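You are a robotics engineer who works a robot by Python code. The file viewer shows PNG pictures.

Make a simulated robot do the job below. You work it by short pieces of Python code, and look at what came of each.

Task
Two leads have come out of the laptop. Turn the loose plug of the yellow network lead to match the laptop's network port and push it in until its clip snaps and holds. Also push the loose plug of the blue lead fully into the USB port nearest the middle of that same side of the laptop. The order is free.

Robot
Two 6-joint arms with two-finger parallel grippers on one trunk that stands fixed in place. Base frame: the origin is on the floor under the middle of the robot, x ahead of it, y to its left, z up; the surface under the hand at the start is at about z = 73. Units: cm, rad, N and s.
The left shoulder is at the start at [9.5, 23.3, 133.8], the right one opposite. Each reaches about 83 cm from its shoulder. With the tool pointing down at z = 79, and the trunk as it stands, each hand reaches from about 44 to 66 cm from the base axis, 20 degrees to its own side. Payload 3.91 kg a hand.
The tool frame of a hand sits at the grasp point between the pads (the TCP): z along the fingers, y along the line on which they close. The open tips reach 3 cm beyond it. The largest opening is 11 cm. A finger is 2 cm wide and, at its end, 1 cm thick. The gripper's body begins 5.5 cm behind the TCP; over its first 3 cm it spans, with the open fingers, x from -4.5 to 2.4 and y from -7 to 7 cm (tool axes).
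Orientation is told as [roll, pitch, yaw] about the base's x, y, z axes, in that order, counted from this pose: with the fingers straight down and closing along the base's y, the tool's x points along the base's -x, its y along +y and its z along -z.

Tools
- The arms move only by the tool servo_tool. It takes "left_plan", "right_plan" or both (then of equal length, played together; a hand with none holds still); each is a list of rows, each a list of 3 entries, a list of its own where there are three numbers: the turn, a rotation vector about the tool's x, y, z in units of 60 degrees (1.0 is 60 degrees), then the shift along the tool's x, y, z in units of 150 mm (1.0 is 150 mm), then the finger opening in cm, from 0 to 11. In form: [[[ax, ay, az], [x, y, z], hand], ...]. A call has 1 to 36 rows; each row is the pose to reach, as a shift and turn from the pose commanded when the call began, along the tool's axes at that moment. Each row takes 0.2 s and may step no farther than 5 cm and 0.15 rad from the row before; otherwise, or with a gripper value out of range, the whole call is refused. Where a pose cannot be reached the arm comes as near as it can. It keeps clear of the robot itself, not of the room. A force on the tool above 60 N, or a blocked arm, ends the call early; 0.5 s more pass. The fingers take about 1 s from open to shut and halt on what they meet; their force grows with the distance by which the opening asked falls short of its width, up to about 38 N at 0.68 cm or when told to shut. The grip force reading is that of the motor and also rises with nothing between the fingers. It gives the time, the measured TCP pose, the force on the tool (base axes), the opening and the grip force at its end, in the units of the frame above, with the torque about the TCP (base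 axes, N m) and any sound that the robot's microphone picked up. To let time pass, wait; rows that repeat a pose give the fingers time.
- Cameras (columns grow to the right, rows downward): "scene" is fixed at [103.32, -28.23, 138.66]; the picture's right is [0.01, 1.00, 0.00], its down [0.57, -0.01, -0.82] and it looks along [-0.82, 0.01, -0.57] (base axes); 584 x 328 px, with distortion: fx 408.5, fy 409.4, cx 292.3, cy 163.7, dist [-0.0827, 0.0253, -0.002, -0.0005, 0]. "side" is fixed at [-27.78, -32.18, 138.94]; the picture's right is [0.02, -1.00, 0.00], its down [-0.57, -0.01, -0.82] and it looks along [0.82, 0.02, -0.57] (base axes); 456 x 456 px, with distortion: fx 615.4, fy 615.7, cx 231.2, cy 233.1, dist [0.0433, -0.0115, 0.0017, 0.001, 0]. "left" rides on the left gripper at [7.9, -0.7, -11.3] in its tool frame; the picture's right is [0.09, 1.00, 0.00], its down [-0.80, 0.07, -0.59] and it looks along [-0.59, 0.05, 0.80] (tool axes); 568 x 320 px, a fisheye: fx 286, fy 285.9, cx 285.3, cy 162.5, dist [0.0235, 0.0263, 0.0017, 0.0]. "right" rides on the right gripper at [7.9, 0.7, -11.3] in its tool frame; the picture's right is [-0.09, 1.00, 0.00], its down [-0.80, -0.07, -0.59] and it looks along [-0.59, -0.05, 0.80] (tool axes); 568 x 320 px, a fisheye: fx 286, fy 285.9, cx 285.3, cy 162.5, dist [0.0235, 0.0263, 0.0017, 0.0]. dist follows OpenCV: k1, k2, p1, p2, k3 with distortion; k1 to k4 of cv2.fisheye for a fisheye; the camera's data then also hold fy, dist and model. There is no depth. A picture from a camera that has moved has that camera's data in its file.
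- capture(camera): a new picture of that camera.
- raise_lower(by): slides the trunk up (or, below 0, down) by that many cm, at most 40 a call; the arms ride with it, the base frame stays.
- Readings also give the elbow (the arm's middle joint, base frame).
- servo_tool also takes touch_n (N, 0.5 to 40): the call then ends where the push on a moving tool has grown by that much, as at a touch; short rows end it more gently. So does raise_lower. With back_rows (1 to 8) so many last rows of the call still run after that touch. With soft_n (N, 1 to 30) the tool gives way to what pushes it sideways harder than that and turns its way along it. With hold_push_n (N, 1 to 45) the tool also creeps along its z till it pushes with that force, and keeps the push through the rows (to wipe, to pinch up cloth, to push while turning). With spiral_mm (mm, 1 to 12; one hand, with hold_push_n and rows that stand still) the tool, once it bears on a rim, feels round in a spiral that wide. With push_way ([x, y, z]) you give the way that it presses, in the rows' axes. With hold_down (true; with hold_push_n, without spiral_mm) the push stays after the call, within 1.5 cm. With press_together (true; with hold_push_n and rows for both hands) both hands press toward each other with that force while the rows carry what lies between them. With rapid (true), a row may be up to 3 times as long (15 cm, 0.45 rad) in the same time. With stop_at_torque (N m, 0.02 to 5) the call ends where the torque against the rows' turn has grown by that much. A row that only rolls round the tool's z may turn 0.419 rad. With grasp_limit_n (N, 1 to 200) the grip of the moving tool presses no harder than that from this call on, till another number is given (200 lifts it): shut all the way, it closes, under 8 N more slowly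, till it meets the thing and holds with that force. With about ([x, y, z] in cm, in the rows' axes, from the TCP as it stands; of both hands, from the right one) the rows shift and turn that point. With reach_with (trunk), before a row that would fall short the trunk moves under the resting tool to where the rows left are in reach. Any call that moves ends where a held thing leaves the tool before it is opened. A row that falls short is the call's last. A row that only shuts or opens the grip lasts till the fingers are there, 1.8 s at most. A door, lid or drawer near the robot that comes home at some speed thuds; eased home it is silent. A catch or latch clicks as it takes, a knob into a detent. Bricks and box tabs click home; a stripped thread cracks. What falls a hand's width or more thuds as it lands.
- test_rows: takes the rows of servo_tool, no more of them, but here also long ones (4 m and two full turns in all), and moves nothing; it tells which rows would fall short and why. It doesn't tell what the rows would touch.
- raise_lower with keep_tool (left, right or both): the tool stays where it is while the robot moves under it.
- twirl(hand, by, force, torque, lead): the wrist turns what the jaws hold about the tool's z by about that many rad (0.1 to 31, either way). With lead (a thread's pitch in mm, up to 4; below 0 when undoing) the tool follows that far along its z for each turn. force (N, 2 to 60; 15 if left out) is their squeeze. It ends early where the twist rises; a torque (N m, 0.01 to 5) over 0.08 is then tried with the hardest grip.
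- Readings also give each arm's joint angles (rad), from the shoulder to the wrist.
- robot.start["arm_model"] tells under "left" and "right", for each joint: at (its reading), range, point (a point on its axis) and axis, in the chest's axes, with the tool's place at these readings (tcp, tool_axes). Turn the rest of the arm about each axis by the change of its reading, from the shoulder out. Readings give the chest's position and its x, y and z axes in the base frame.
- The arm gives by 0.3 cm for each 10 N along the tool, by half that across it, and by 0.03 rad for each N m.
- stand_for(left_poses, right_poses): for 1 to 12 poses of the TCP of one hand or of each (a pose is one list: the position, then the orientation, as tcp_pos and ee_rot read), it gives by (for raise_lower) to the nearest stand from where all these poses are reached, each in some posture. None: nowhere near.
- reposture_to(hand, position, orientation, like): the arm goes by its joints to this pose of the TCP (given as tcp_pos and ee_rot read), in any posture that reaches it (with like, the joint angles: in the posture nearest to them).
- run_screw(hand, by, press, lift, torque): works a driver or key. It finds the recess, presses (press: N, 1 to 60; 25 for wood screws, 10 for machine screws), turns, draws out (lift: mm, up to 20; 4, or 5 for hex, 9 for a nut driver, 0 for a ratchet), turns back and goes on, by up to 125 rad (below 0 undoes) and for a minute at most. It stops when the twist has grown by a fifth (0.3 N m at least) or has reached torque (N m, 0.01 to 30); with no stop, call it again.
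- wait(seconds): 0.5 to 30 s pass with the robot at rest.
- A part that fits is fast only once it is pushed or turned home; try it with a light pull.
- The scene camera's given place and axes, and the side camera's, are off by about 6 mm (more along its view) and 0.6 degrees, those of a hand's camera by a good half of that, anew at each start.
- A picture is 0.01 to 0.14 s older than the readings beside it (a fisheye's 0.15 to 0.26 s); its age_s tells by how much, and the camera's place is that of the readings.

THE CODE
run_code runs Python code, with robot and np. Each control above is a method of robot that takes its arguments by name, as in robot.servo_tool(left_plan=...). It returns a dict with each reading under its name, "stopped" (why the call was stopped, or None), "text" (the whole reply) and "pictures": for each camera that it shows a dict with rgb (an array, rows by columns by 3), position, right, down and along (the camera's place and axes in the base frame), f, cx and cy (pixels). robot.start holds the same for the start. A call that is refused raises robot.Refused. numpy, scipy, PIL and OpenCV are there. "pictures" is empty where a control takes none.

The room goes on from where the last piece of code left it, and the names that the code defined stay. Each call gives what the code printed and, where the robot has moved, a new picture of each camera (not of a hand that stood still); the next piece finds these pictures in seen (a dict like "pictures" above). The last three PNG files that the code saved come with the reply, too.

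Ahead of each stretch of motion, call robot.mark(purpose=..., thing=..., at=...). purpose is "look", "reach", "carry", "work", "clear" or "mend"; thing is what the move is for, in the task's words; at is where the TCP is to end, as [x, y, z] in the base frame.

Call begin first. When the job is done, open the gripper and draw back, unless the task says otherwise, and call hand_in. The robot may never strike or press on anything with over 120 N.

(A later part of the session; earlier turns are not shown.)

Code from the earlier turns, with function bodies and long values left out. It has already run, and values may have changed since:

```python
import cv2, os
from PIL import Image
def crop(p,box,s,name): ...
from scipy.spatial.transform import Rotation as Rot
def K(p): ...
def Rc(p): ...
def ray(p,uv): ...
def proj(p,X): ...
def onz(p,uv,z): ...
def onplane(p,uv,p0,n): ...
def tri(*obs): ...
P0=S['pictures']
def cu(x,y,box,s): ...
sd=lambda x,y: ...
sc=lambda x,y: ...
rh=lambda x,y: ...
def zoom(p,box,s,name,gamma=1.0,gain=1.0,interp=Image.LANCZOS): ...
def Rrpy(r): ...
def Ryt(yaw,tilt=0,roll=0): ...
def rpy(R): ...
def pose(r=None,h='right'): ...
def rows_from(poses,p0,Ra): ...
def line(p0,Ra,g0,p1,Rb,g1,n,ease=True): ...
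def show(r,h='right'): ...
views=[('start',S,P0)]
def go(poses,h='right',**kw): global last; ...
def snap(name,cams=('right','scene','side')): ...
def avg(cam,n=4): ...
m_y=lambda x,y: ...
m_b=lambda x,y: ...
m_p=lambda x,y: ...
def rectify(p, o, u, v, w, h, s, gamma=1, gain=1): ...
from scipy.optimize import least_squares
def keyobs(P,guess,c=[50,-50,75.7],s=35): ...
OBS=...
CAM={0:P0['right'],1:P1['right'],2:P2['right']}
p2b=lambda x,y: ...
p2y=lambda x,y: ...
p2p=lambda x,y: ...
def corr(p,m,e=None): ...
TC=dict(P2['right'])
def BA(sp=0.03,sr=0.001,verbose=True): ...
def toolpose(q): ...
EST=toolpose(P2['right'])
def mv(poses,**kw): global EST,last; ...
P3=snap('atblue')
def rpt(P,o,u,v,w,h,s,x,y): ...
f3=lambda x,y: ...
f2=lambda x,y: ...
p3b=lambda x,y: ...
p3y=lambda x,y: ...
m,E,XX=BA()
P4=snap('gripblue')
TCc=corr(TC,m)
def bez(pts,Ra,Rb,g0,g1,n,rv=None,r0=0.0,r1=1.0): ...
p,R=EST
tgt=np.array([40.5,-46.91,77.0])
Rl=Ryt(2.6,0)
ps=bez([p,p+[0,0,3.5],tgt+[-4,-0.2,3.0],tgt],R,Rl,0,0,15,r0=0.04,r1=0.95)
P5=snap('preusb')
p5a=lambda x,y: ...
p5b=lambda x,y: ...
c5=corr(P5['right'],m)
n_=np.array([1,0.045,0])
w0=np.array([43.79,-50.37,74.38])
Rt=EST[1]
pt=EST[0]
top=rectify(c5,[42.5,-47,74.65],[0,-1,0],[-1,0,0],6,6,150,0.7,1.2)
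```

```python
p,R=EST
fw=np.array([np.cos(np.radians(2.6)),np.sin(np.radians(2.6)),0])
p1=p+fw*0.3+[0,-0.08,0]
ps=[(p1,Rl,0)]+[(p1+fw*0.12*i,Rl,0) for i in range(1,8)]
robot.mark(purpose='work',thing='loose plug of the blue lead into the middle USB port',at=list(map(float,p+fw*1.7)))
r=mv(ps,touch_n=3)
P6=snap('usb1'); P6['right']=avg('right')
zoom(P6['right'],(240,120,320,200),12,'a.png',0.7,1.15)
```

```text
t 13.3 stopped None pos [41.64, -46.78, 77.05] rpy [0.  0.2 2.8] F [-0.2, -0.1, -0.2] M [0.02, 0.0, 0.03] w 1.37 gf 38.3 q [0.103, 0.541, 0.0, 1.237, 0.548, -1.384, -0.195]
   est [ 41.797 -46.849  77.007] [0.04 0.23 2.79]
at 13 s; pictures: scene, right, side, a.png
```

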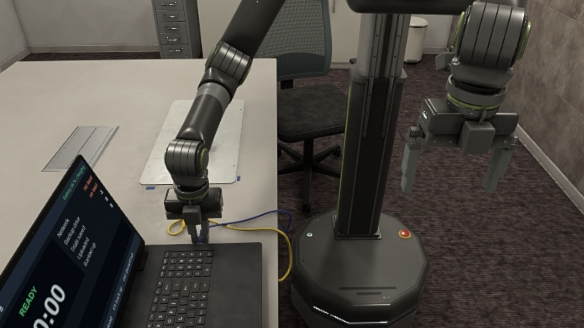

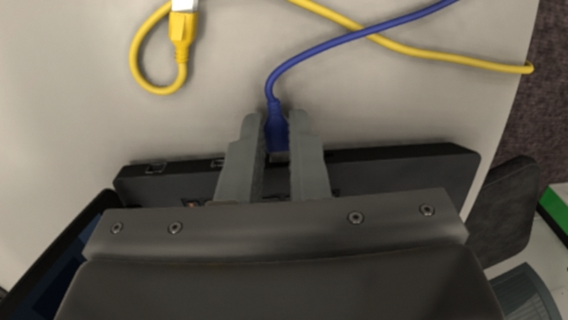

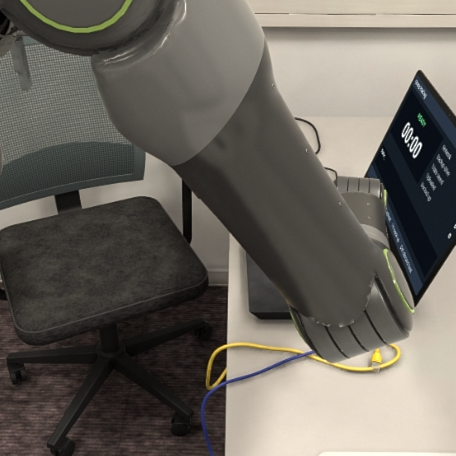

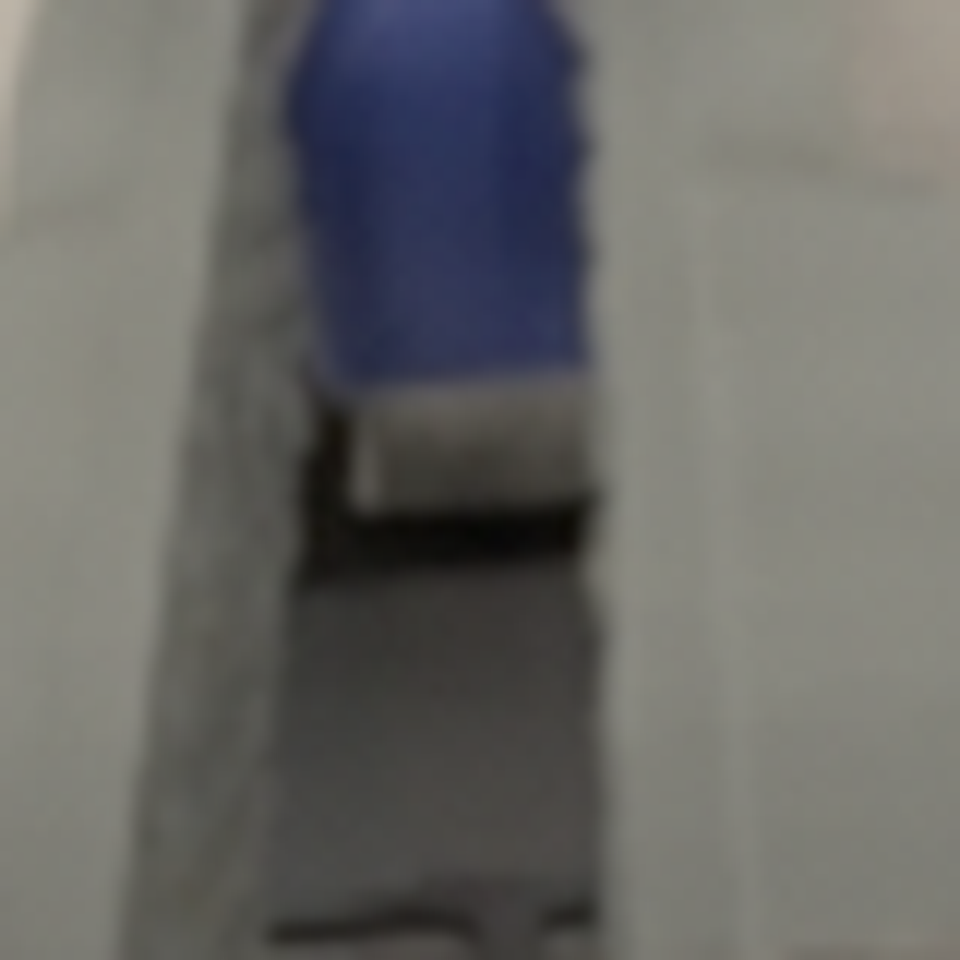

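```python
p,R=EST
ps=[(p+fw*0.1*i,R,0) for i in range(1,11)]
robot.mark(purpose='work',thing='loose plug of the blue lead into the middle USB port',at=list(map(float,p+fw*0.7)))
r=mv(ps,touch_n=14)
P7=snap('usb2'); P7['right']=avg('right')
zoom(P7['right'],(240,120,320,200),12,'a.png',0.7,1.15)
zoom(P7['scene'],(0,150,240,328),5,'b.png',0.8,1.15)
```

```text
t 15.6 stopped None pos [42.34, -46.83, 76.79] rpy [0.1 0.6 2.5] F [-6.5, 1.2, 0.8] M [0.11, 0.01, -0.06] w 1.37 gf 37.9 q [0.133, 0.534, 0.0, 1.197, 0.541, -1.382, -0.201]
t: 15.6
left_tcp_pos: [60.21, -5.28, 106.72]
left_ee_rot: [0.002, 0.003, 0.0]
left_force: [0.4, 0.2, 0.1]
left_moment: [-0.01, -0.01, 0.01]
left_gripper_width: 11.02
left_grip_force: 0.2
left_joint angles: [1.042, -0.34, 0.0, 0.977, -0.072, -1.969, 0.475]
left_elbow: [35.86, 7.61, 116.41]
right_tcp_pos: [42.34, -46.83, 76.79]
right_ee_rot: [0.002, 0.01, 0.044]
right_force: [-6.5, 1.2, 0.8]
right_moment: [0.11, 0.01, -0.06]
right_gripper_width: 1.37
right_grip_force: 37.9
right_joint angles: [0.133, 0.534, 0.0, 1.197, 0.541, -1.382, -0.201]
right_elbow: [14.74, -40.95, 103.23]
right joints allow a turn about the tool's z of: [3.142, -2.793]
trunk travel left (down, up): [-82.5, 11.5]
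chest position: [0.43, -0.2, 132.99]
chest axes: [[1.0, -0.0004, -0.003], [0.0004, 1.0, 0.0021], [0.003, -0.0021, 1.0]]
heard: snap
   est [ 42.394 -46.903  76.914] [0.15 0.54 2.4 ]
at 16 s; pictures: scene, right, side, a.png, b.png
```

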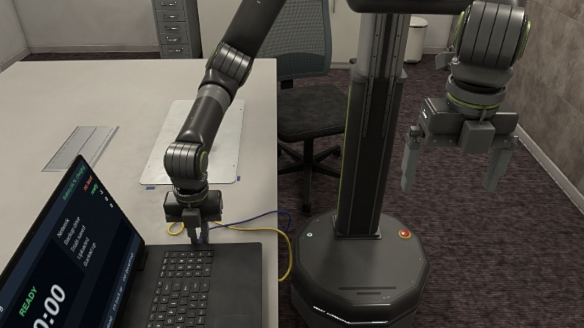

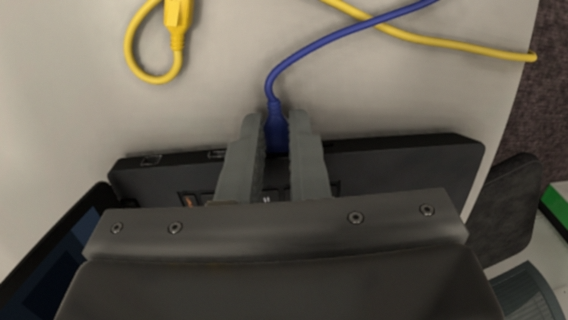

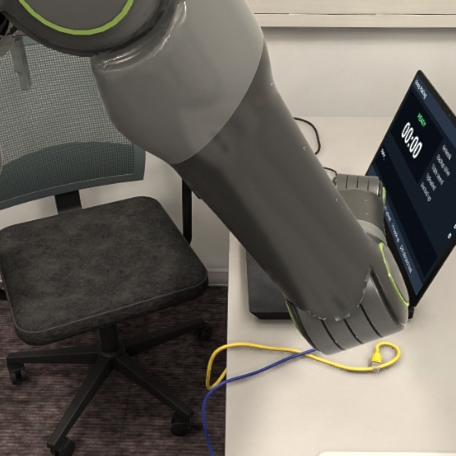

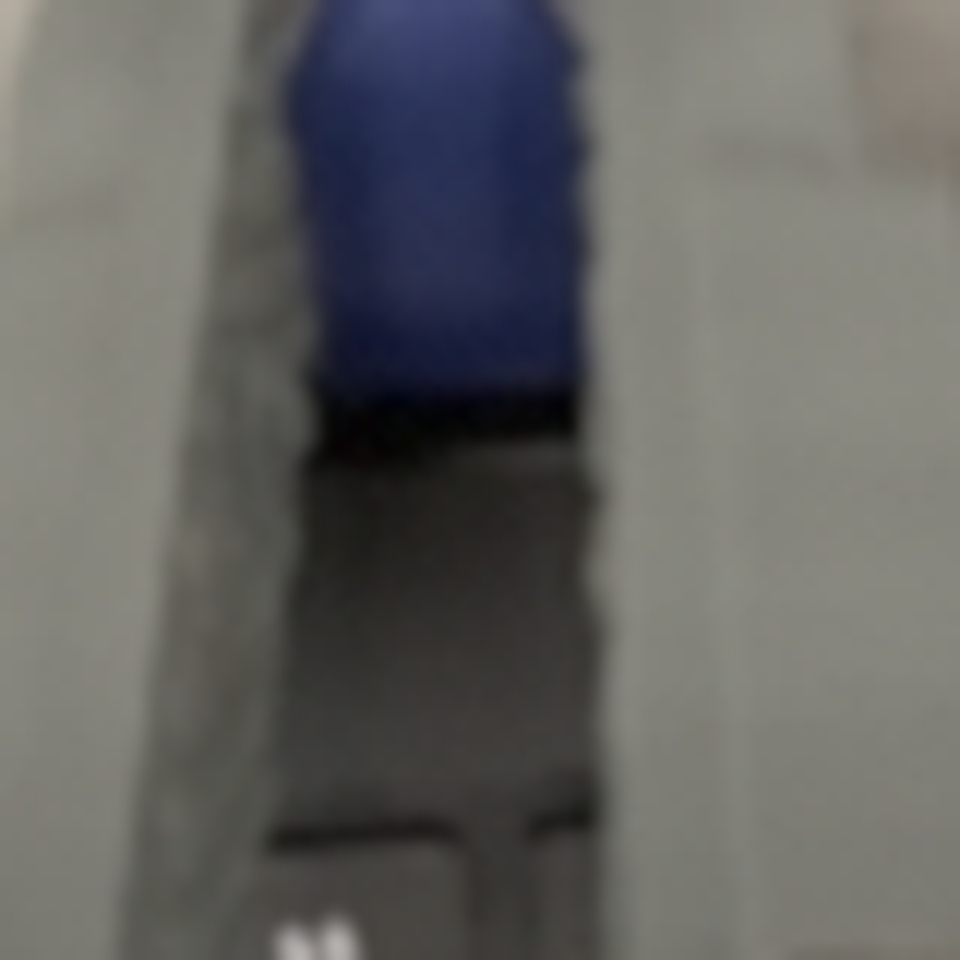

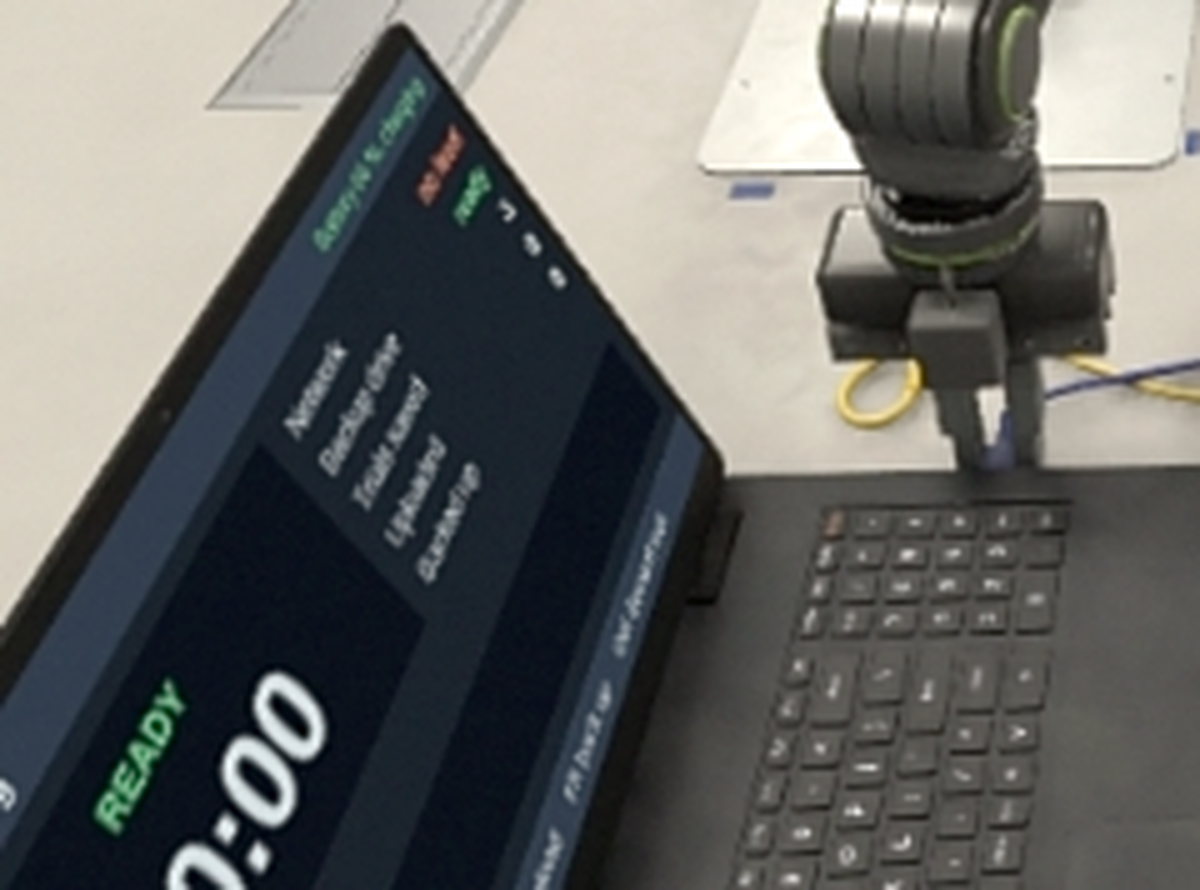

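```python
p5y=lambda x,y:cu(x,y,(150,0),12)
OBS[5].update(bA=p5y(255,378),bB=p5y(532,402),nA=p5y(288,152),nB=p5y(540,160),cA=p5y(278,712),cB=p5y(402,720),ytail=p5y(405,975),cfA=p5y(320,415),cfB=p5y(440,425))
OBS[3].update(bA=p3y(765,232),bB=p3y(758,545),nA=p3y(1055,262),nB=p3y(1048,540),cA=p3y(392,352),cB=p3y(400,490),cfA=p3y(722,335),cfB=p3y(712,470))
OBS[2].update(bA=p2y(778,222),bB=p2y(768,518),nA=p2y(1035,258),nB=p2y(1025,510),cA=p2y(435,325),cB=p2y(435,450))
OBS[1].update(bA=m_y(765,303)[1],bB=m_y(885,462)[1],nA=m_y(908,190)[1],nB=m_y(1010,330)[1])
m,E,XX=BA(sp=0.04,sr=0.0015,verbose=False)
print(m,corr(TC,m)['position'])
for n in 'bA bB nA nB cA cB cfA cfB ytail net hdmi usb bfront btail'.split():
    print(n,XX[n],{v:(proj(corr(CAM[v],m,E[v]),XX[n])[0]-OBS[v][n]).round(1).tolist() for v in OBS if n in OBS[v]})
ims=[rectify(corr(CAM[v],m,E[v]),[35.5,-51.6,74.2],[0,-1,0],[-1,0,0],4.5,7,80,1.6,1.2) for v in (1,2,3,5)]
Image.fromarray(np.hstack(ims)).save('a.png')
zoom(P7['right'],(120,0,220,95),11,'b.png',1.4,1.2)
zoom(P6['right'],(120,0,220,95),11,'c.png',1.4,1.2)
```

```text
[ 0.398 -0.026 -0.33   0.001 -0.005 -0.006] [  8.081   1.096 -11.5  ]
bA [ 34.503 -51.904  74.012] {1: [-0.6, -0.3], 2: [-0.2, 0.3], 3: [-0.1, -0.1], 5: [0.2, -0.4]}
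bB [ 34.817 -50.675  74.132] {1: [0.2, -0.1], 2: [-0.0, -0.2], 3: [0.6, 0.3], 5: [-0.1, 0.7]}
nA [ 33.43  -51.563  74.006] {1: [-0.2, 0.1], 2: [-0.1, -0.1], 3: [-0.7, -0.0], 5: [0.2, -2.9]}
nB [ 33.717 -50.486  74.061] {1: [0.7, 0.4], 2: [-0.3, -0.2], 3: [-0.6, -0.1], 5: [-0.0, -1.0]}
cA [ 35.898 -51.89   74.553] {2: [0.1, 0.2], 3: [-0.0, -0.1], 5: [-0.0, 0.0]}
cB [ 36.035 -51.346  74.558] {2: [0.4, 0.2], 3: [0.2, -0.2], 5: [-0.1, 0.6]}
cfA [ 34.698 -51.58   74.213] {3: [0.1, 0.0], 5: [-0.0, 0.1]}
cfB [ 34.844 -51.057  74.251] {3: [0.8, 0.1], 5: [-0.2, 0.8]}
ytail [ 37.484 -51.928  73.61 ] {0: [0.0, -0.2], 1: [0.6, 0.3], 2: [-0.3, 0.0], 3: [0.2, -0.2], 5: [-0.2, 0.1]}
net [ 43.988 -55.123  74.376] {1: [-0.1, -0.1], 2: [-0.1, -0.0], 3: [-0.1, 0.1], 5: [0.1, -0.3]}
hdmi [ 43.847 -50.336  74.307] {1: [0.1, -0.1], 2: [-0.1, -0.1], 3: [0.0, 0.1]}
usb [ 43.758 -46.722  74.251] {2: [-0.0, -0.0], 3: [0.0, 0.0]}
bfront [ 30.287 -45.522  73.683] {1: [0.2, -0.3], 2: [0.1, 0.0], 3: [-0.4, 0.1]}
btail [ 30.164 -48.733  73.5  ] {1: [-0.0, 0.1], 2: [0.1, -0.2], 3: [-0.1, 0.1]}
at 16 s; pictures: a.png, b.png, c.png
```

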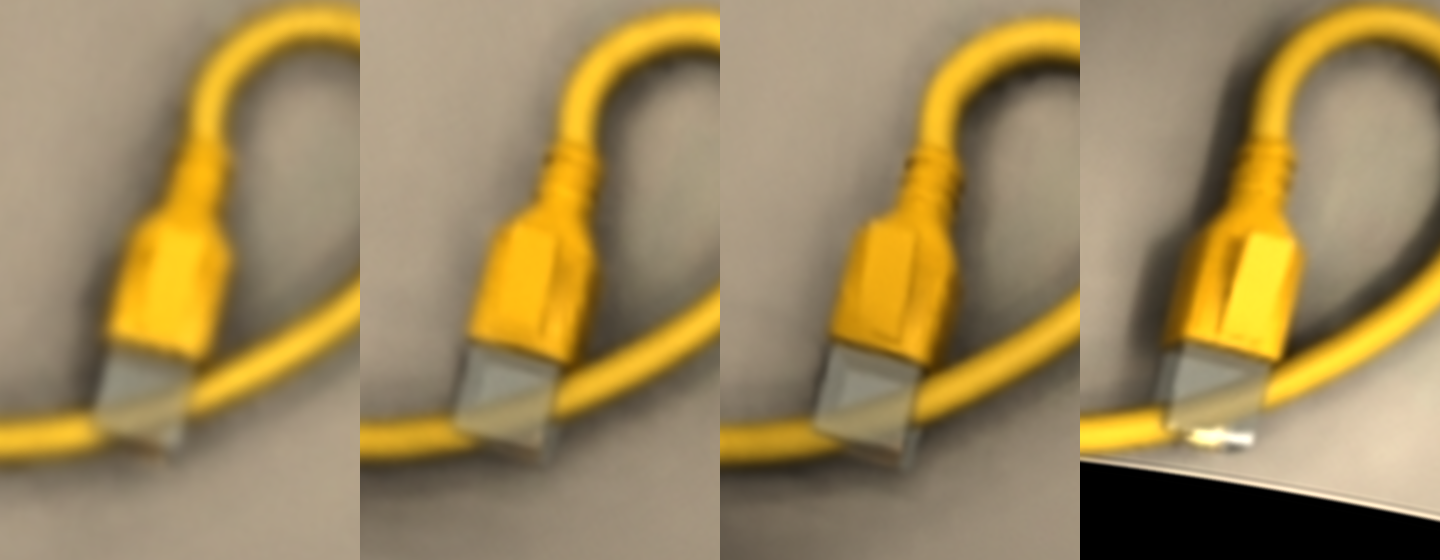

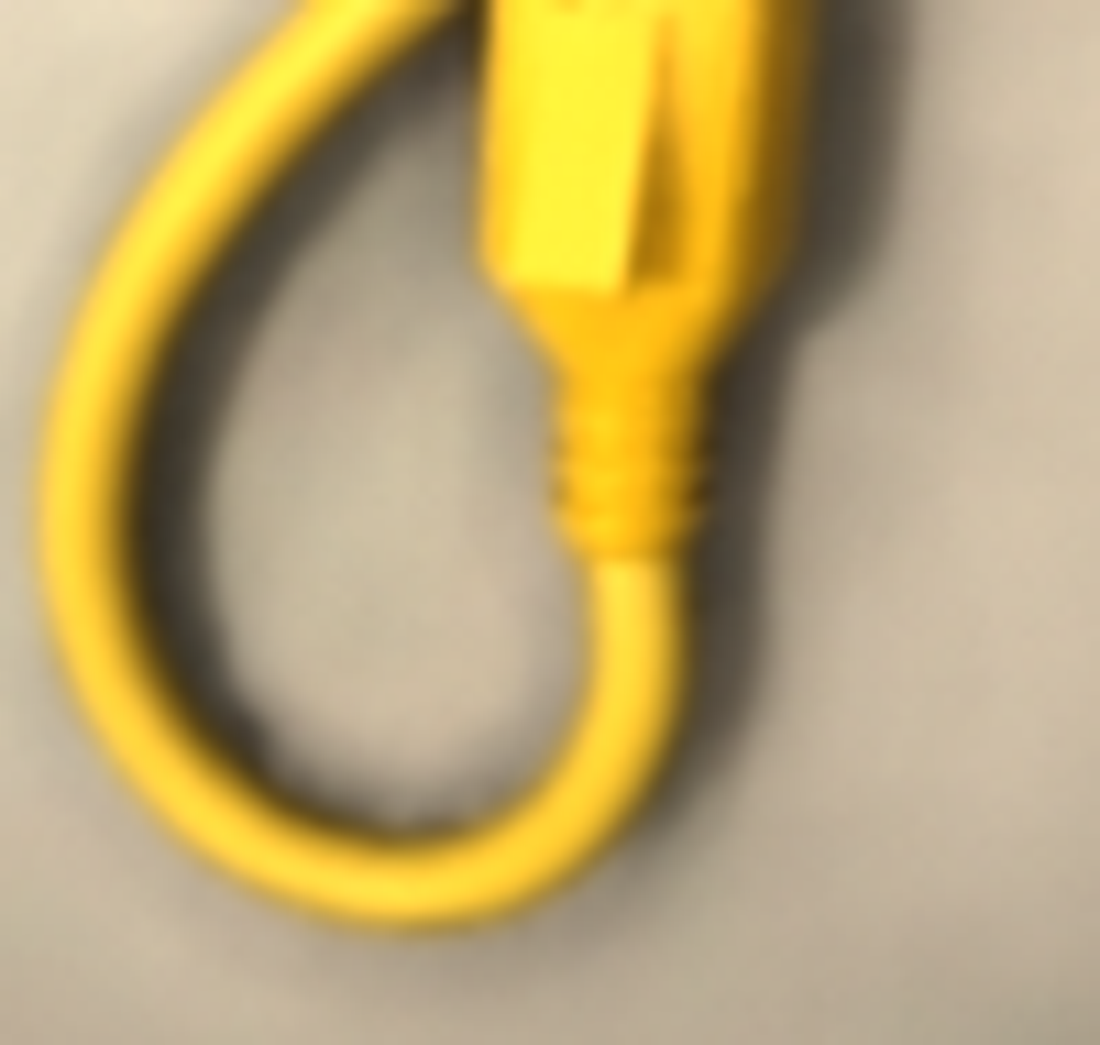

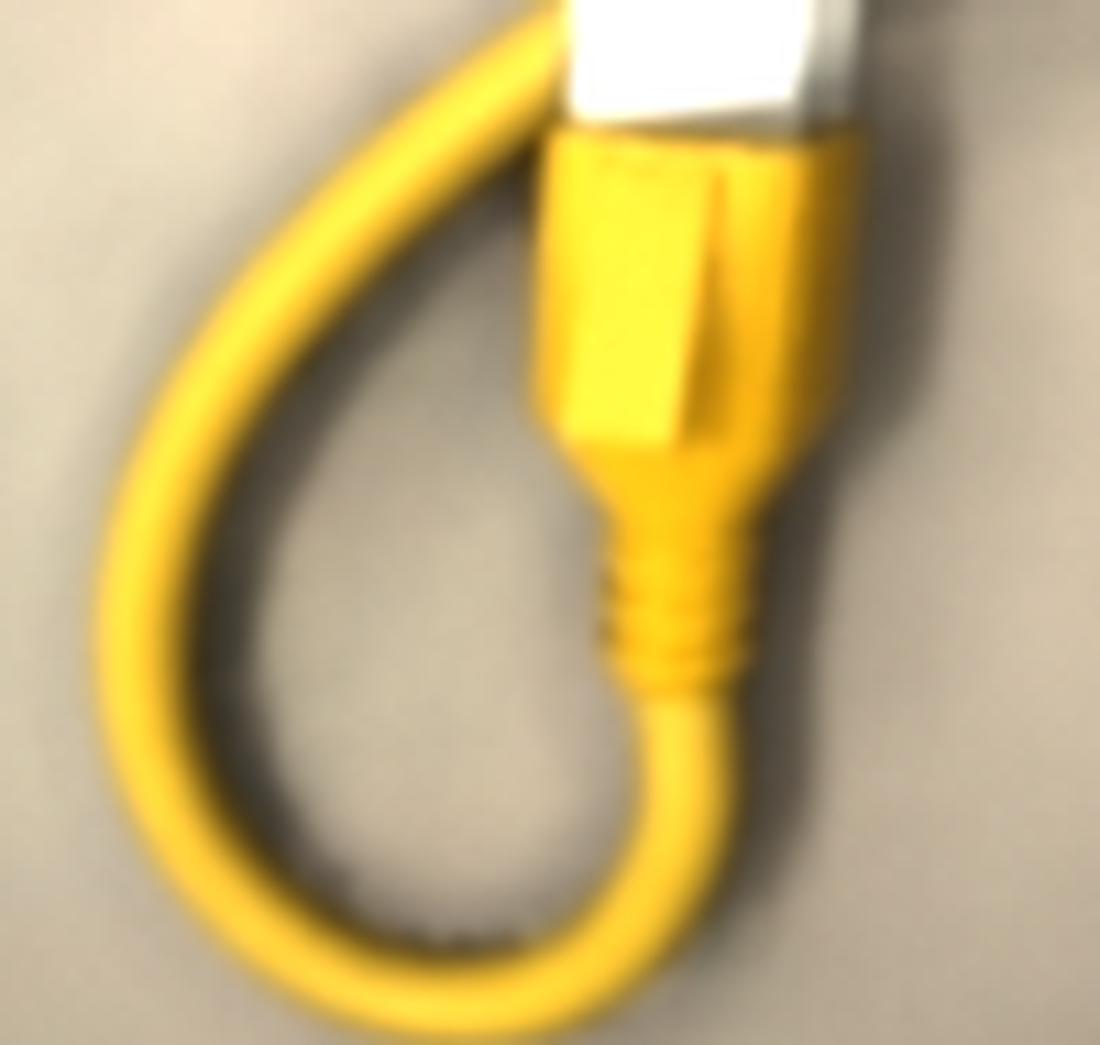

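```python
c5=corr(CAM[5],m,E[5])
ax=np.array([np.cos(np.radians(167)),np.sin(np.radians(167)),0]); lat=np.cross([0,0,1],ax)
print('boot bottom corner',onplane(c5,p5y(595,370),XX['bB'],lat), 'side rear bottom',onplane(c5,p5y(578,640),XX['bB'],lat))
# lid edge
c0=corr(CAM[0],m,E[0]); c1=corr(CAM[1],m,E[1]); c6=corr(P6['right'],m)
for c,uvs in ((c0,[(181,80),(100,133),(30,198)]),(c1,[(103,95),(50,115),(2,134)]),(c5,[(108,202),(60,262),(22,315)])):
    print([onplane(c,uv,w0,n_) for uv in uvs])
def handpts(w):
    P=[]
    for x in(-2.6,0,2.6):
        for y in np.linspace(-6,6,7):
            for z in(-5.5,-8,-11): P.append([x,y,z])
    for x in(-4.5,):
        for y in(-2,2):
            for z in(-5.5,-9): P.append([x,y,z])
    for d in np.array(np.meshgrid([-2.2,2.8],[-2.3,2.3],[-3,2.2])).reshape(3,-1).T: P.append(np.array([8.1,1.1,-11.5])+d)
    for a in np.linspace(0,2*np.pi,12):
        for z in(-13,-17,-22): P.append([5*np.cos(a),5*np.sin(a),z])
    return np.array(P,float)
def liddist(X):
    d=X-np.array([44.1,-57.6,75.5]); ex=np.array([0.999,0.045,0]); ey=np.array([-0.045,0.999,0])
    up=np.cos(np.radians(17))*np.array([0,0,1])-np.sin(np.radians(17))*ey; nn=np.cross(up,ex)
    L=np.c_[d@ex,d@nn,d@up]; lo=np.array([0,-1,0]); hi=np.array([38,0,25.5])
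    return np.linalg.norm(np.maximum(np.maximum(lo-L,L-hi),0),axis=1)
def clear(ps): return np.array([liddist(p+handpts(g)@R.T).min() for p,R,g in ps]).round(1)
TH=12
Ry_=Ryt(167,TH); gy=np.array([34.66,-51.29,0])-ax*1.15+[0,0,73.25]-3*Ry_[:,2]; print('grasp',gy)
Rn=Ryt(2.6,TH); ins=np.array([43.99,-55.12,0])-fw*1.15+[0,0,74.1]-3*Rn[:,2]; print('ins',ins,clear([(ins,Rn,1.2),(gy,Ry_,2.3)]))
def path(pts,ang0,ang1,g0,g1,n,r0=0,r1=1,gs=None):
    from math import comb
    pts=np.array(pts,float);k=len(pts)-1;out=[]
    for i in range(1,n+1):
        t=i/n; s=0.7*t+0.3*t*t*(3-2*t)
        P=sum(comb(k,j)*s**j*(1-s)**(k-j)*pts[j] for j in range(k+1))
        u=np.clip((s-r0)/(r1-r0),0,1); a=np.array(ang0)+(np.array(ang1)-np.array(ang0))*u
        out.append((P,Ryt(*a),g0+(g1-g0)*s))
    return out
p6,R6=toolpose(P6['right']); cmd=(p6+fw*1.0,R6)
pa=cmd[0]-fw*0.35; pre=gy-2.6*Ry_[:,2]
psA=[(pa,R6,0),(pa,R6,2.5),(pa+[-0.1,0,0.8],R6,2.5),(pa+[-0.4,0,2.1],R6,2.5)]
psA+=path([pa+[-0.4,0,2.1],pa+[-3,0,6.5],[33,-46.5,83],pre+[-1,2,2.5],pre],(2.8,0),(167,TH),2.5,2.5,24)
print(clear(psA)); print(np.array([q[0] for q in psA]))
print(robot.test_rows(right_plan=rows_from(psA+[(gy,Ry_,2.5)],*cmd))['text'])
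```

```text
boot bottom corner [ 34.843 -50.681  73.053] side rear bottom [ 36.109 -50.973  73.013]
[array([ 44.108, -57.432,  77.58 ]), array([ 44.355, -62.926,  89.123]), array([ 44.452, -65.078,  98.5  ])]
[array([ 44.143, -58.215,  76.208]), array([ 44.222, -59.961,  81.859]), array([ 44.281, -61.284,  85.812])]
[array([ 44.154, -58.461,  76.353]), array([ 44.207, -59.634,  81.423]), array([ 44.242, -60.418,  85.056])]
grasp [ 36.388 -51.689  76.184]
ins [ 42.218 -55.2    77.034] [0.4 1.8]
[6.7 6.7 6.9 7.3 7.6 7.8 8.1 8.1 8.2 8.3 8.4 8.6 8.8 9.  9.3 8.3 6.9 5.5 4.2 3.1 2.6 2.7 1.4 0.5 0.9 1.4 1.9 2.4]
[[ 42.447 -46.82   77.007]
 [ 42.447 -46.82   77.007]
 [ 42.347 -46.82   77.807]
 [ 42.047 -46.82   79.107]
 [ 41.707 -46.818  79.62 ]
 [ 41.297 -46.816  80.12 ]
 [ 40.821 -46.816  80.592]
 [ 40.289 -46.822  81.022]
 [ 39.717 -46.84   81.399]
 [ 39.121 -46.876  81.714]
 [ 38.521 -46.937  81.963]
 [ 37.939 -47.027  82.143]
 [ 37.394 -47.151  82.251]
 [ 36.905 -47.314  82.29 ]
 [ 36.486 -47.516  82.263]
 [ 36.151 -47.76   82.173]
 [ 35.903 -48.041  82.028]
 [ 35.747 -48.358  81.833]
 [ 35.677 -48.704  81.595]
 [ 35.687 -49.072  81.322]
 [ 35.765 -49.455  81.022]
 [ 35.895 -49.843  80.7  ]
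 [ 36.062 -50.227  80.366]
 [ 36.25  -50.597  80.025]
 [ 36.441 -50.947  79.685]
 [ 36.622 -51.269  79.351]
 [ 36.783 -51.558  79.03 ]
 [ 36.915 -51.811  78.728]]
right hand would fall short: row 28, 29 (row 28: joint 6 at its end (1 is at the shoulder); short by 0.8 cm and 0.122 rad; another posture of the arm reaches the last pose; with reach_with the robot looks for a place from which the rows are in reach)
at 16 s; pictures: scene, side
```

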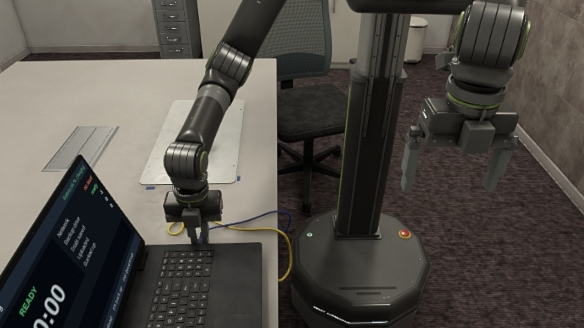

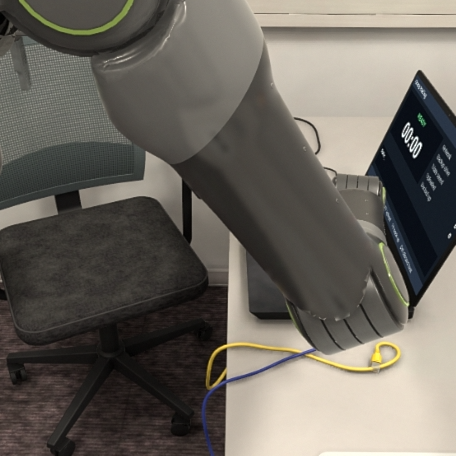

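```python
im=zoom(P3['scene'],(145,110,235,225),9,'t.png',0.7,1.1); a=np.array(im)
pt3,Rt3=toolpose(P3['right'])
# local correction of the scene camera from the keys
kk={'or':(340,507),'en2':(597,503),'-':(381,507),'+':(437,506),'=':(489,504),'en':(543,503),'0':(582,598)}
ob=[(XX[k],sc(*v)[1]) for k,v in kk.items()]+[(XX['bfront'],sc(622,224)[1]),(XX['btail'],sc(540,228)[1]),(XX['ytail'],sc(435,345)[1]),((XX['bA']+XX['bB'])/2,sc(460,288)[1])]
s=least_squares(lambda x:np.r_[((proj(corr(P0['scene'],x),[o[0] for o in ob])-[o[1] for o in ob])/0.4).ravel(),x[:3]/0.6,x[3:]/0.01],np.zeros(6)); ms=s.x; print(ms,s.cost)
SC=corr(P3['scene'],ms)
for q in proj(SC,pt3+handpts(3)@Rt3.T):
    cv2.circle(a,(int((q[0]+.5-145)*9),int((q[1]+.5-110)*9)),3,(255,0,0),-1)
q=proj(SC,pt3+Rt3@corr(TC,m)['position'])[0]; cv2.circle(a,(int((q[0]+.5-145)*9),int((q[1]+.5-110)*9)),5,(0,255,0),-1)
Image.fromarray(a).save('a.png')
for yaw,th,dz in [(160,12,0),(158,12,0),(167,0,0),(167,12,6),(167,12,10),(167,12,14)]:
    ps=path([pa,pa+[-3,0,6],gy+[0,0,dz]],(2.8,0),(yaw,th),2.5,2.5,24)
    print(yaw,th,dz,robot.test_rows(right_plan=rows_from(ps,*cmd))['text'][:150],clear(ps[-1:]))
```

```text
[-0.272  0.717 -0.962  0.011 -0.01   0.003] 18.497284409000034
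160 12 0 right hand would fall short: row 24 (row 24: joint 6 at its end (1 is at the shoulder); short by 0.5 cm and 0.052 rad; another posture of the arm reac [0.5]
158 12 0 every row is in reach [0.2]
167 0 0 right hand would fall short: row 24 (row 24: joint 6 at its end (1 is at the shoulder); short by 0.7 cm and 0.087 rad; another posture of the arm reac [3.]
167 12 6 right hand would fall short: row 24 (row 24: joint 6 at its end (1 is at the shoulder); short by 0.3 cm and 0.07 rad; another posture of the arm reach [3.6]
167 12 10 every row is in reach [4.7]
167 12 14 every row is in reach [5.9]
at 16 s; pictures: scene, side, t.png, a.png
```

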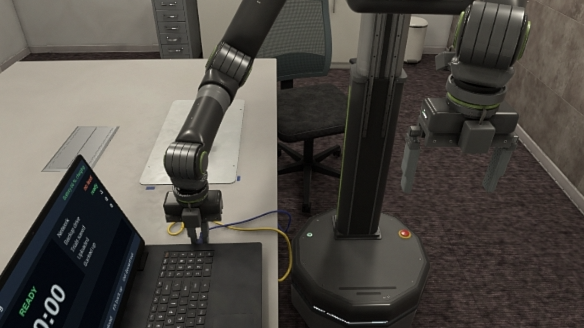

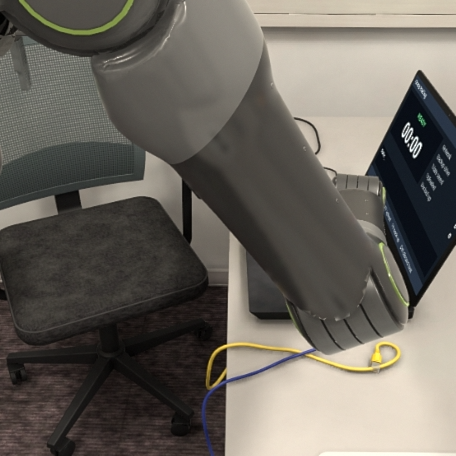

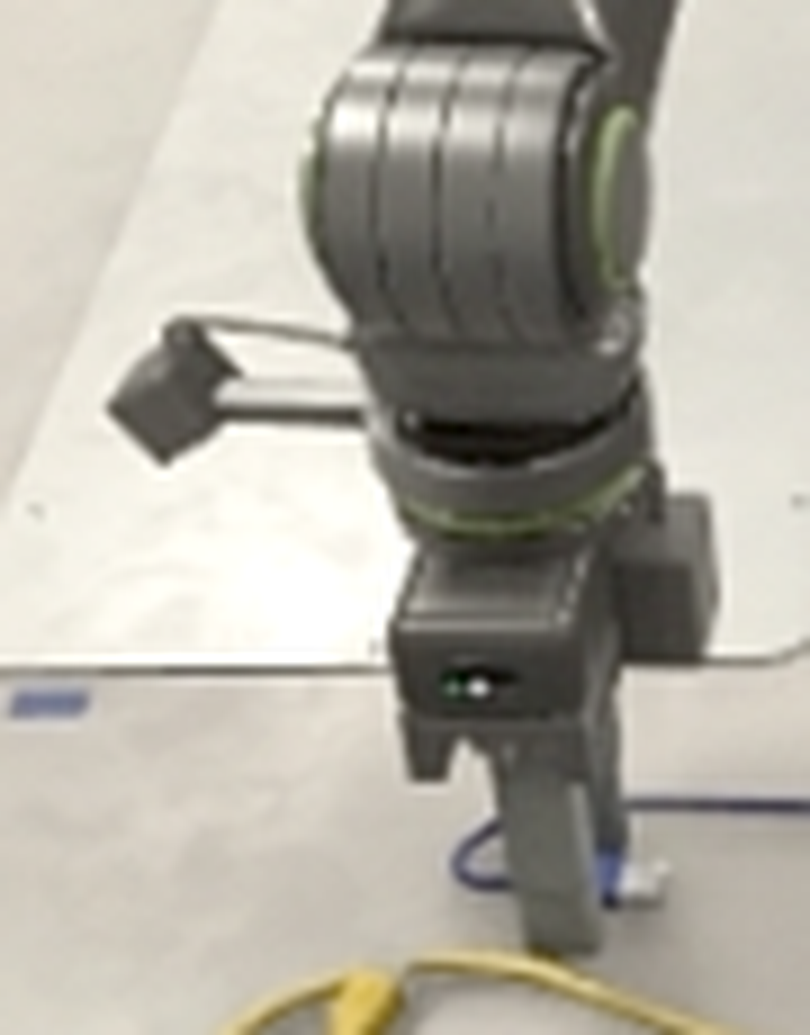

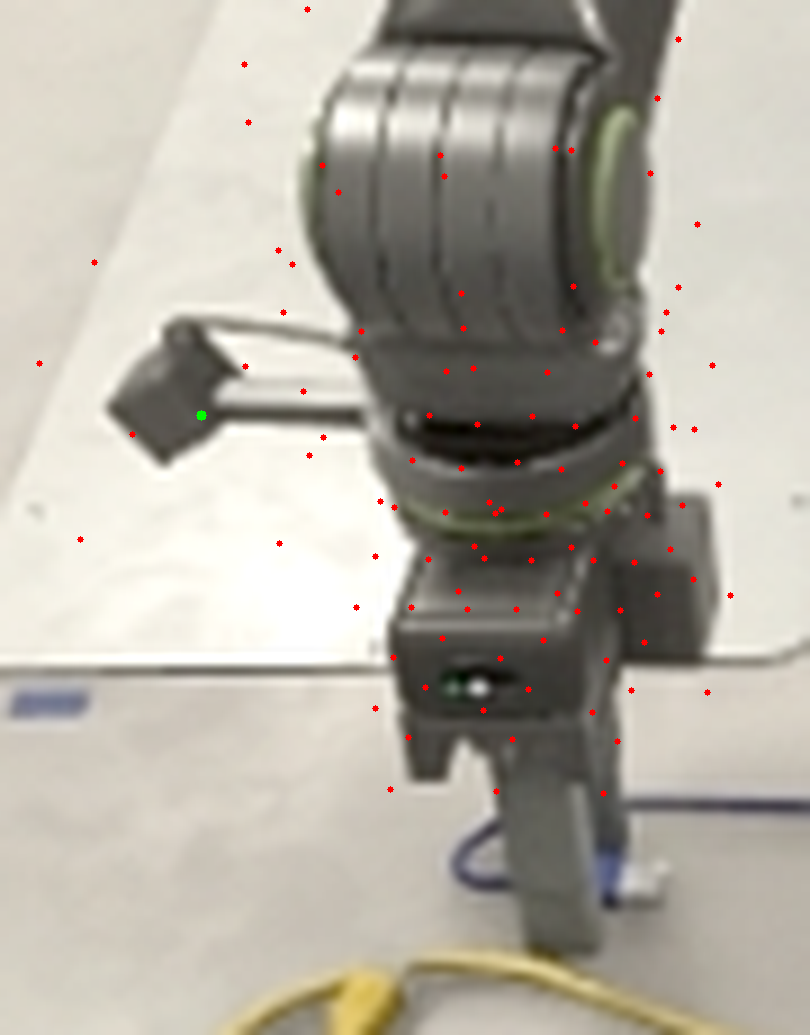

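```python
ims=[np.array(zoom(P['scene'],(150,50,260,190),4,'t.png',0.7,1.1)) for P in (P0,P3,P7)]
Image.fromarray(np.hstack(ims)).save('a.png')
SC0=corr(P0['scene'],ms)
print('disc near edge',onz(SC0,(203,128.5),73.3),onz(SC0,(194,124),73.3),onz(SC0,(213,123),73.3),'blocks',onz(SC0,(205,152),73.3),onplane(SC0,(205,135),onz(SC0,(205,152),73.3),[1,0,0]))
print([ (nm,r_['right_elbow']) for nm,r_,P in views])
def handpts(w):
    P=[]
    for x in(-2.4,0,2.4):
        for y in np.linspace(-6,6,7):
            for z in(-5.5,-8,-11): P.append([x,y,z])
    for y in(-2,2):
        for z in(-5.5,-9): P.append([-4.5,y,z])
    for d in np.array(np.meshgrid([7.3,10.6],[-0.4,2.6],[-14.2,-10.5])).reshape(3,-1).T: P.append(d)
    for a in np.linspace(0,2*np.pi,12):
        for z in(-13,-17,-22): P.append([4.3*np.cos(a),4.3*np.sin(a),z])
    return np.array(P,float)
print(clear([(ins,Rn,1.2),(gy,Ry_,2.3)]))
print(robot.stand_for(right_poses=[list(map(float,np.r_[gy,rpy(Ry_)]))]))
os.remove('t.png')
```

```text
disc near edge [ -7.384 -54.158  73.3  ] [-10.266 -57.53   73.3  ] [-10.862 -51.482  73.3  ] blocks [  6.018 -51.42   73.3  ] [  6.018 -50.767  79.017]
[('start', [14.01, -50.31, 111.24]), ('mid', [4.19, -47.02, 107.5]), ('preblue', [2.24, -44.65, 105.62]), ('atblue', [2.71, -42.71, 104.19]), ('gripblue', [2.48, -43.11, 104.54]), ('preusb', [12.31, -41.64, 103.23]), ('usb1', [13.59, -41.49, 103.12]), ('usb2', [14.74, -40.95, 103.23])]
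[0.6 2.9]
{'stopped': None, 'text': 'by: -10.0', 'by': -10.0, 'pictures': {}}
at 16 s; pictures: scene, side, a.png
```

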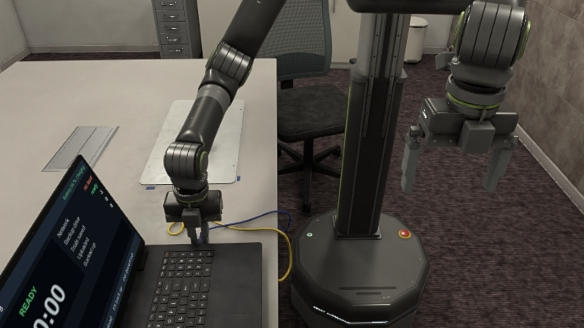

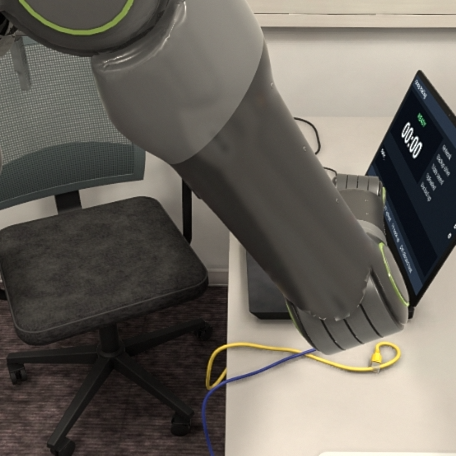

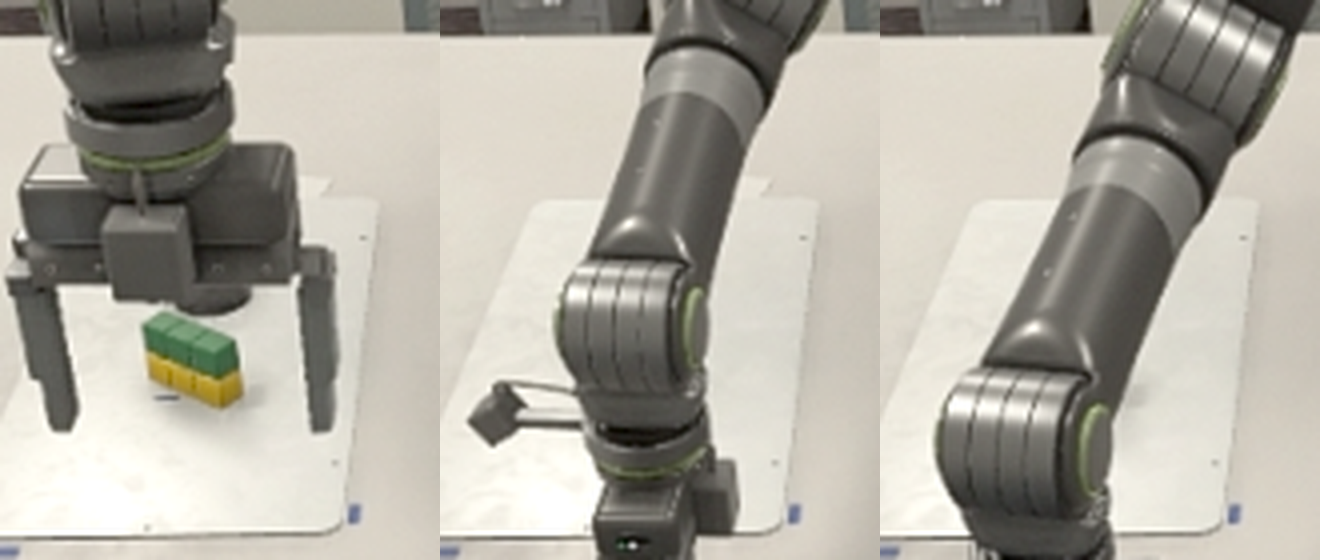

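```python
TH=14
Ry_=Ryt(167,TH); gy=np.array([34.66,-51.29,0])-ax*1.15+[0,0,73.29]-3*Ry_[:,2]
pre=gy+[0,0,2.7]; hi=pre+[0,0,12]
psA=[(pa,R6,0),(pa,R6,2.5),(pa+[-0.1,0,0.7],R6,2.5),(pa+[-0.3,0,2.0],R6,2.5)]
psB=path([pa+[-0.3,0,2.0],pa+[-2,0,11],[36,-48,91],hi],(2.8,0),(167,TH),2.5,2.5,23)
print(clear(psA+psB), clear([(pre+[0,0,z],Ry_,2.5) for z in (12,8,4,0,-2.7)]))
t=robot.test_rows(right_plan=rows_from(psA+psB,*cmd))['text']; print(t)
if t.startswith('every'):
    EST=cmd
    robot.mark(purpose='clear',thing='blue lead plug in the USB port',at=list(map(float,psA[-1][0])))
    r=mv(psA)
    EST=(psA[-1][0],psA[-1][1])
    robot.mark(purpose='reach',thing='loose plug of the yellow network lead',at=list(map(float,pre)))
    r=mv(psB)
    P8=snap('hiyellow'); P8['right']=avg('right')
    print(r['text'])
    zoom(P8['right'],(0,0,568,320),2,'a.png',0.8,1.1)
```

```text
[6.7 6.7 6.9 7.3 7.6 7.9 8.  8.1 8.2 8.4 8.7 9.1 9.6 9.8 8.5 7.3 6.2 5.4 4.9 4.8 4.2 4.2 4.6 5.2 5.8 6.4 7. ] [7.  5.8 4.7 3.5 2.7]
every row is in reach
t 17.5 stopped None pos [42.0, -46.96, 78.99] rpy [0.1 0.  2.6] F [-0.4, -1.0, -0.3] M [0.0, 0.0, -0.01] w 2.51 gf 0.0 q [0.098, 0.567, 0.0, 1.304, 0.571, -1.435, -0.164]
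   est [ 42.059 -46.853  79.135] [ 0.08 -0.04  2.4 ]
t 22.5 stopped None pos [36.33, -51.64, 90.92] rpy [ -0.1 -13.6 166.9] F [0.4, -0.3, -0.4] M [0.02, 0.01, 0.03] w 2.51 gf 0.0 q [0.042, 0.871, 0.0, 1.529, 0.92, -1.812, -2.93]
   est [ 36.335 -51.711  90.904] [ -0.08 -13.43 166.97]
t: 22.5
left_tcp_pos: [60.61, -5.25, 106.72]
left_ee_rot: [0.002, 0.003, 0.0]
left_force: [-0.6, -1.0, 0.0]
left_moment: [0.01, 0.01, 0.03]
left_gripper_width: 11.02
left_grip_force: 0.0
left_joint angles: [1.042, -0.339, 0.0, 0.979, -0.072, -1.97, 0.475]
left_elbow: [35.55, 7.54, 116.49]
right_tcp_pos: [36.33, -51.64, 90.92]
right_ee_rot: [-0.002, -0.237, 2.913]
right_force: [0.4, -0.3, -0.4]
right_moment: [0.02, 0.01, 0.03]
right_gripper_width: 2.51
right_grip_force: 0.0
right_joint angles: [0.042, 0.871, 0.0, 1.529, 0.92, -1.812, -2.93]
right_elbow: [11.35, -50.1, 110.75]
right joints allow a turn about the tool's z of: [5.934, 0.0]
trunk travel left (down, up): [-82.5, 11.5]
chest position: [0.53, -0.34, 132.93]
chest axes: [[1.0, 0.0, -0.004], [0.0, 1.0, 0.0027], [0.004, -0.0027, 1.0]]
at 22 s; pictures: scene, right, side, a.png
```

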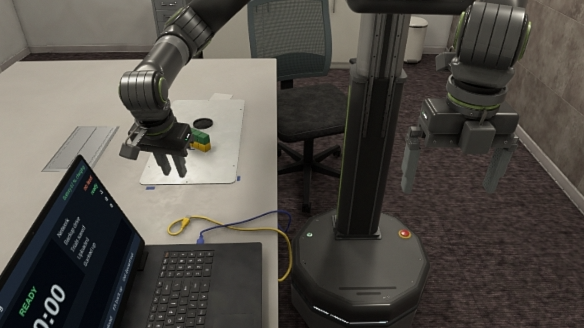

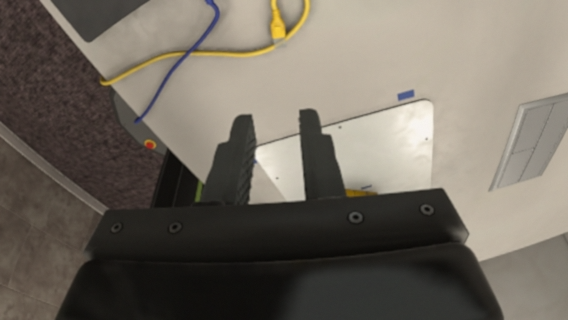

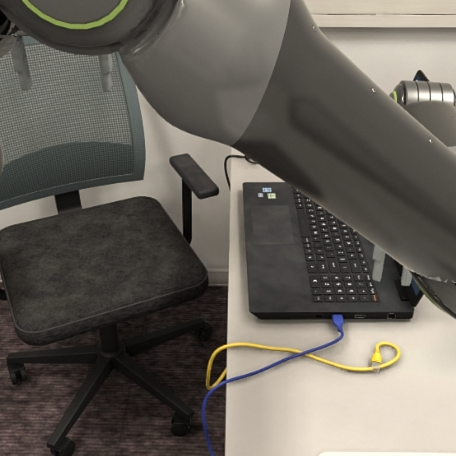

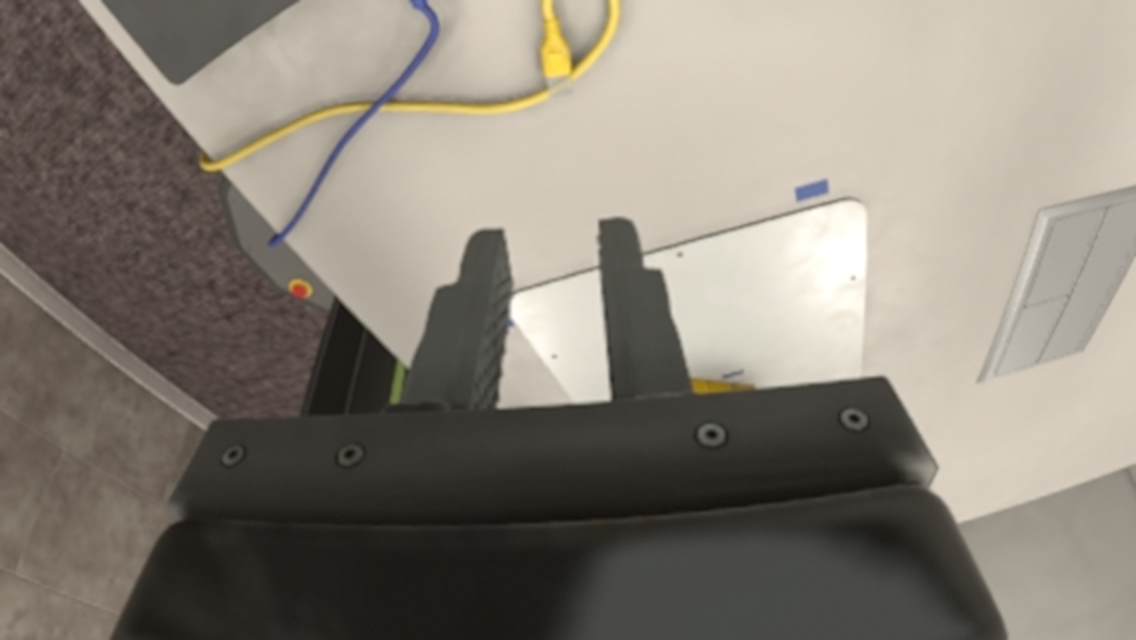

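```python
robot.mark(purpose='reach',thing='loose plug of the yellow network lead',at=list(map(float,pre)))
r=robot.raise_lower(by=-12); last=r; show(r)
P9=snap('preyellow'); P9['right']=avg('right'); EST=toolpose(P9['right']); print(EST[0],np.degrees(rpy(EST[1])),gy)
c9=corr(P9['right'],m)
a=np.array(zoom(P9['right'],(220,40,360,160),9,'a.png',1.4,1.2))
for n in 'bA bB nA nB cA cB ytail'.split():
    q=proj(c9,XX[n])[0]; cv2.circle(a,(int((q[0]+.5-220)*9),int((q[1]+.5-40)*9)),3,(255,0,0),-1)
Image.fromarray(a).save('a.png')
zoom(P9['scene'],(140,170,230,260),11,'c.png',0.8,1.1)
```

```text
t 24.5 stopped None pos [36.24, -51.62, 79.0] rpy [ -0.1 -13.7 166.8] F [-0.8, 0.3, -0.3] M [0.0, 0.0, 0.0] w 2.51 gf 0.1 q [0.044, 0.873, 0.0, 1.529, 0.922, -1.815, -2.927]
[ 36.266 -51.66   79.014] [ -0.175 -13.595 166.759] [ 36.488 -51.712  76.201]
at 24 s; pictures: scene, right, left, side, a.png, c.png
```

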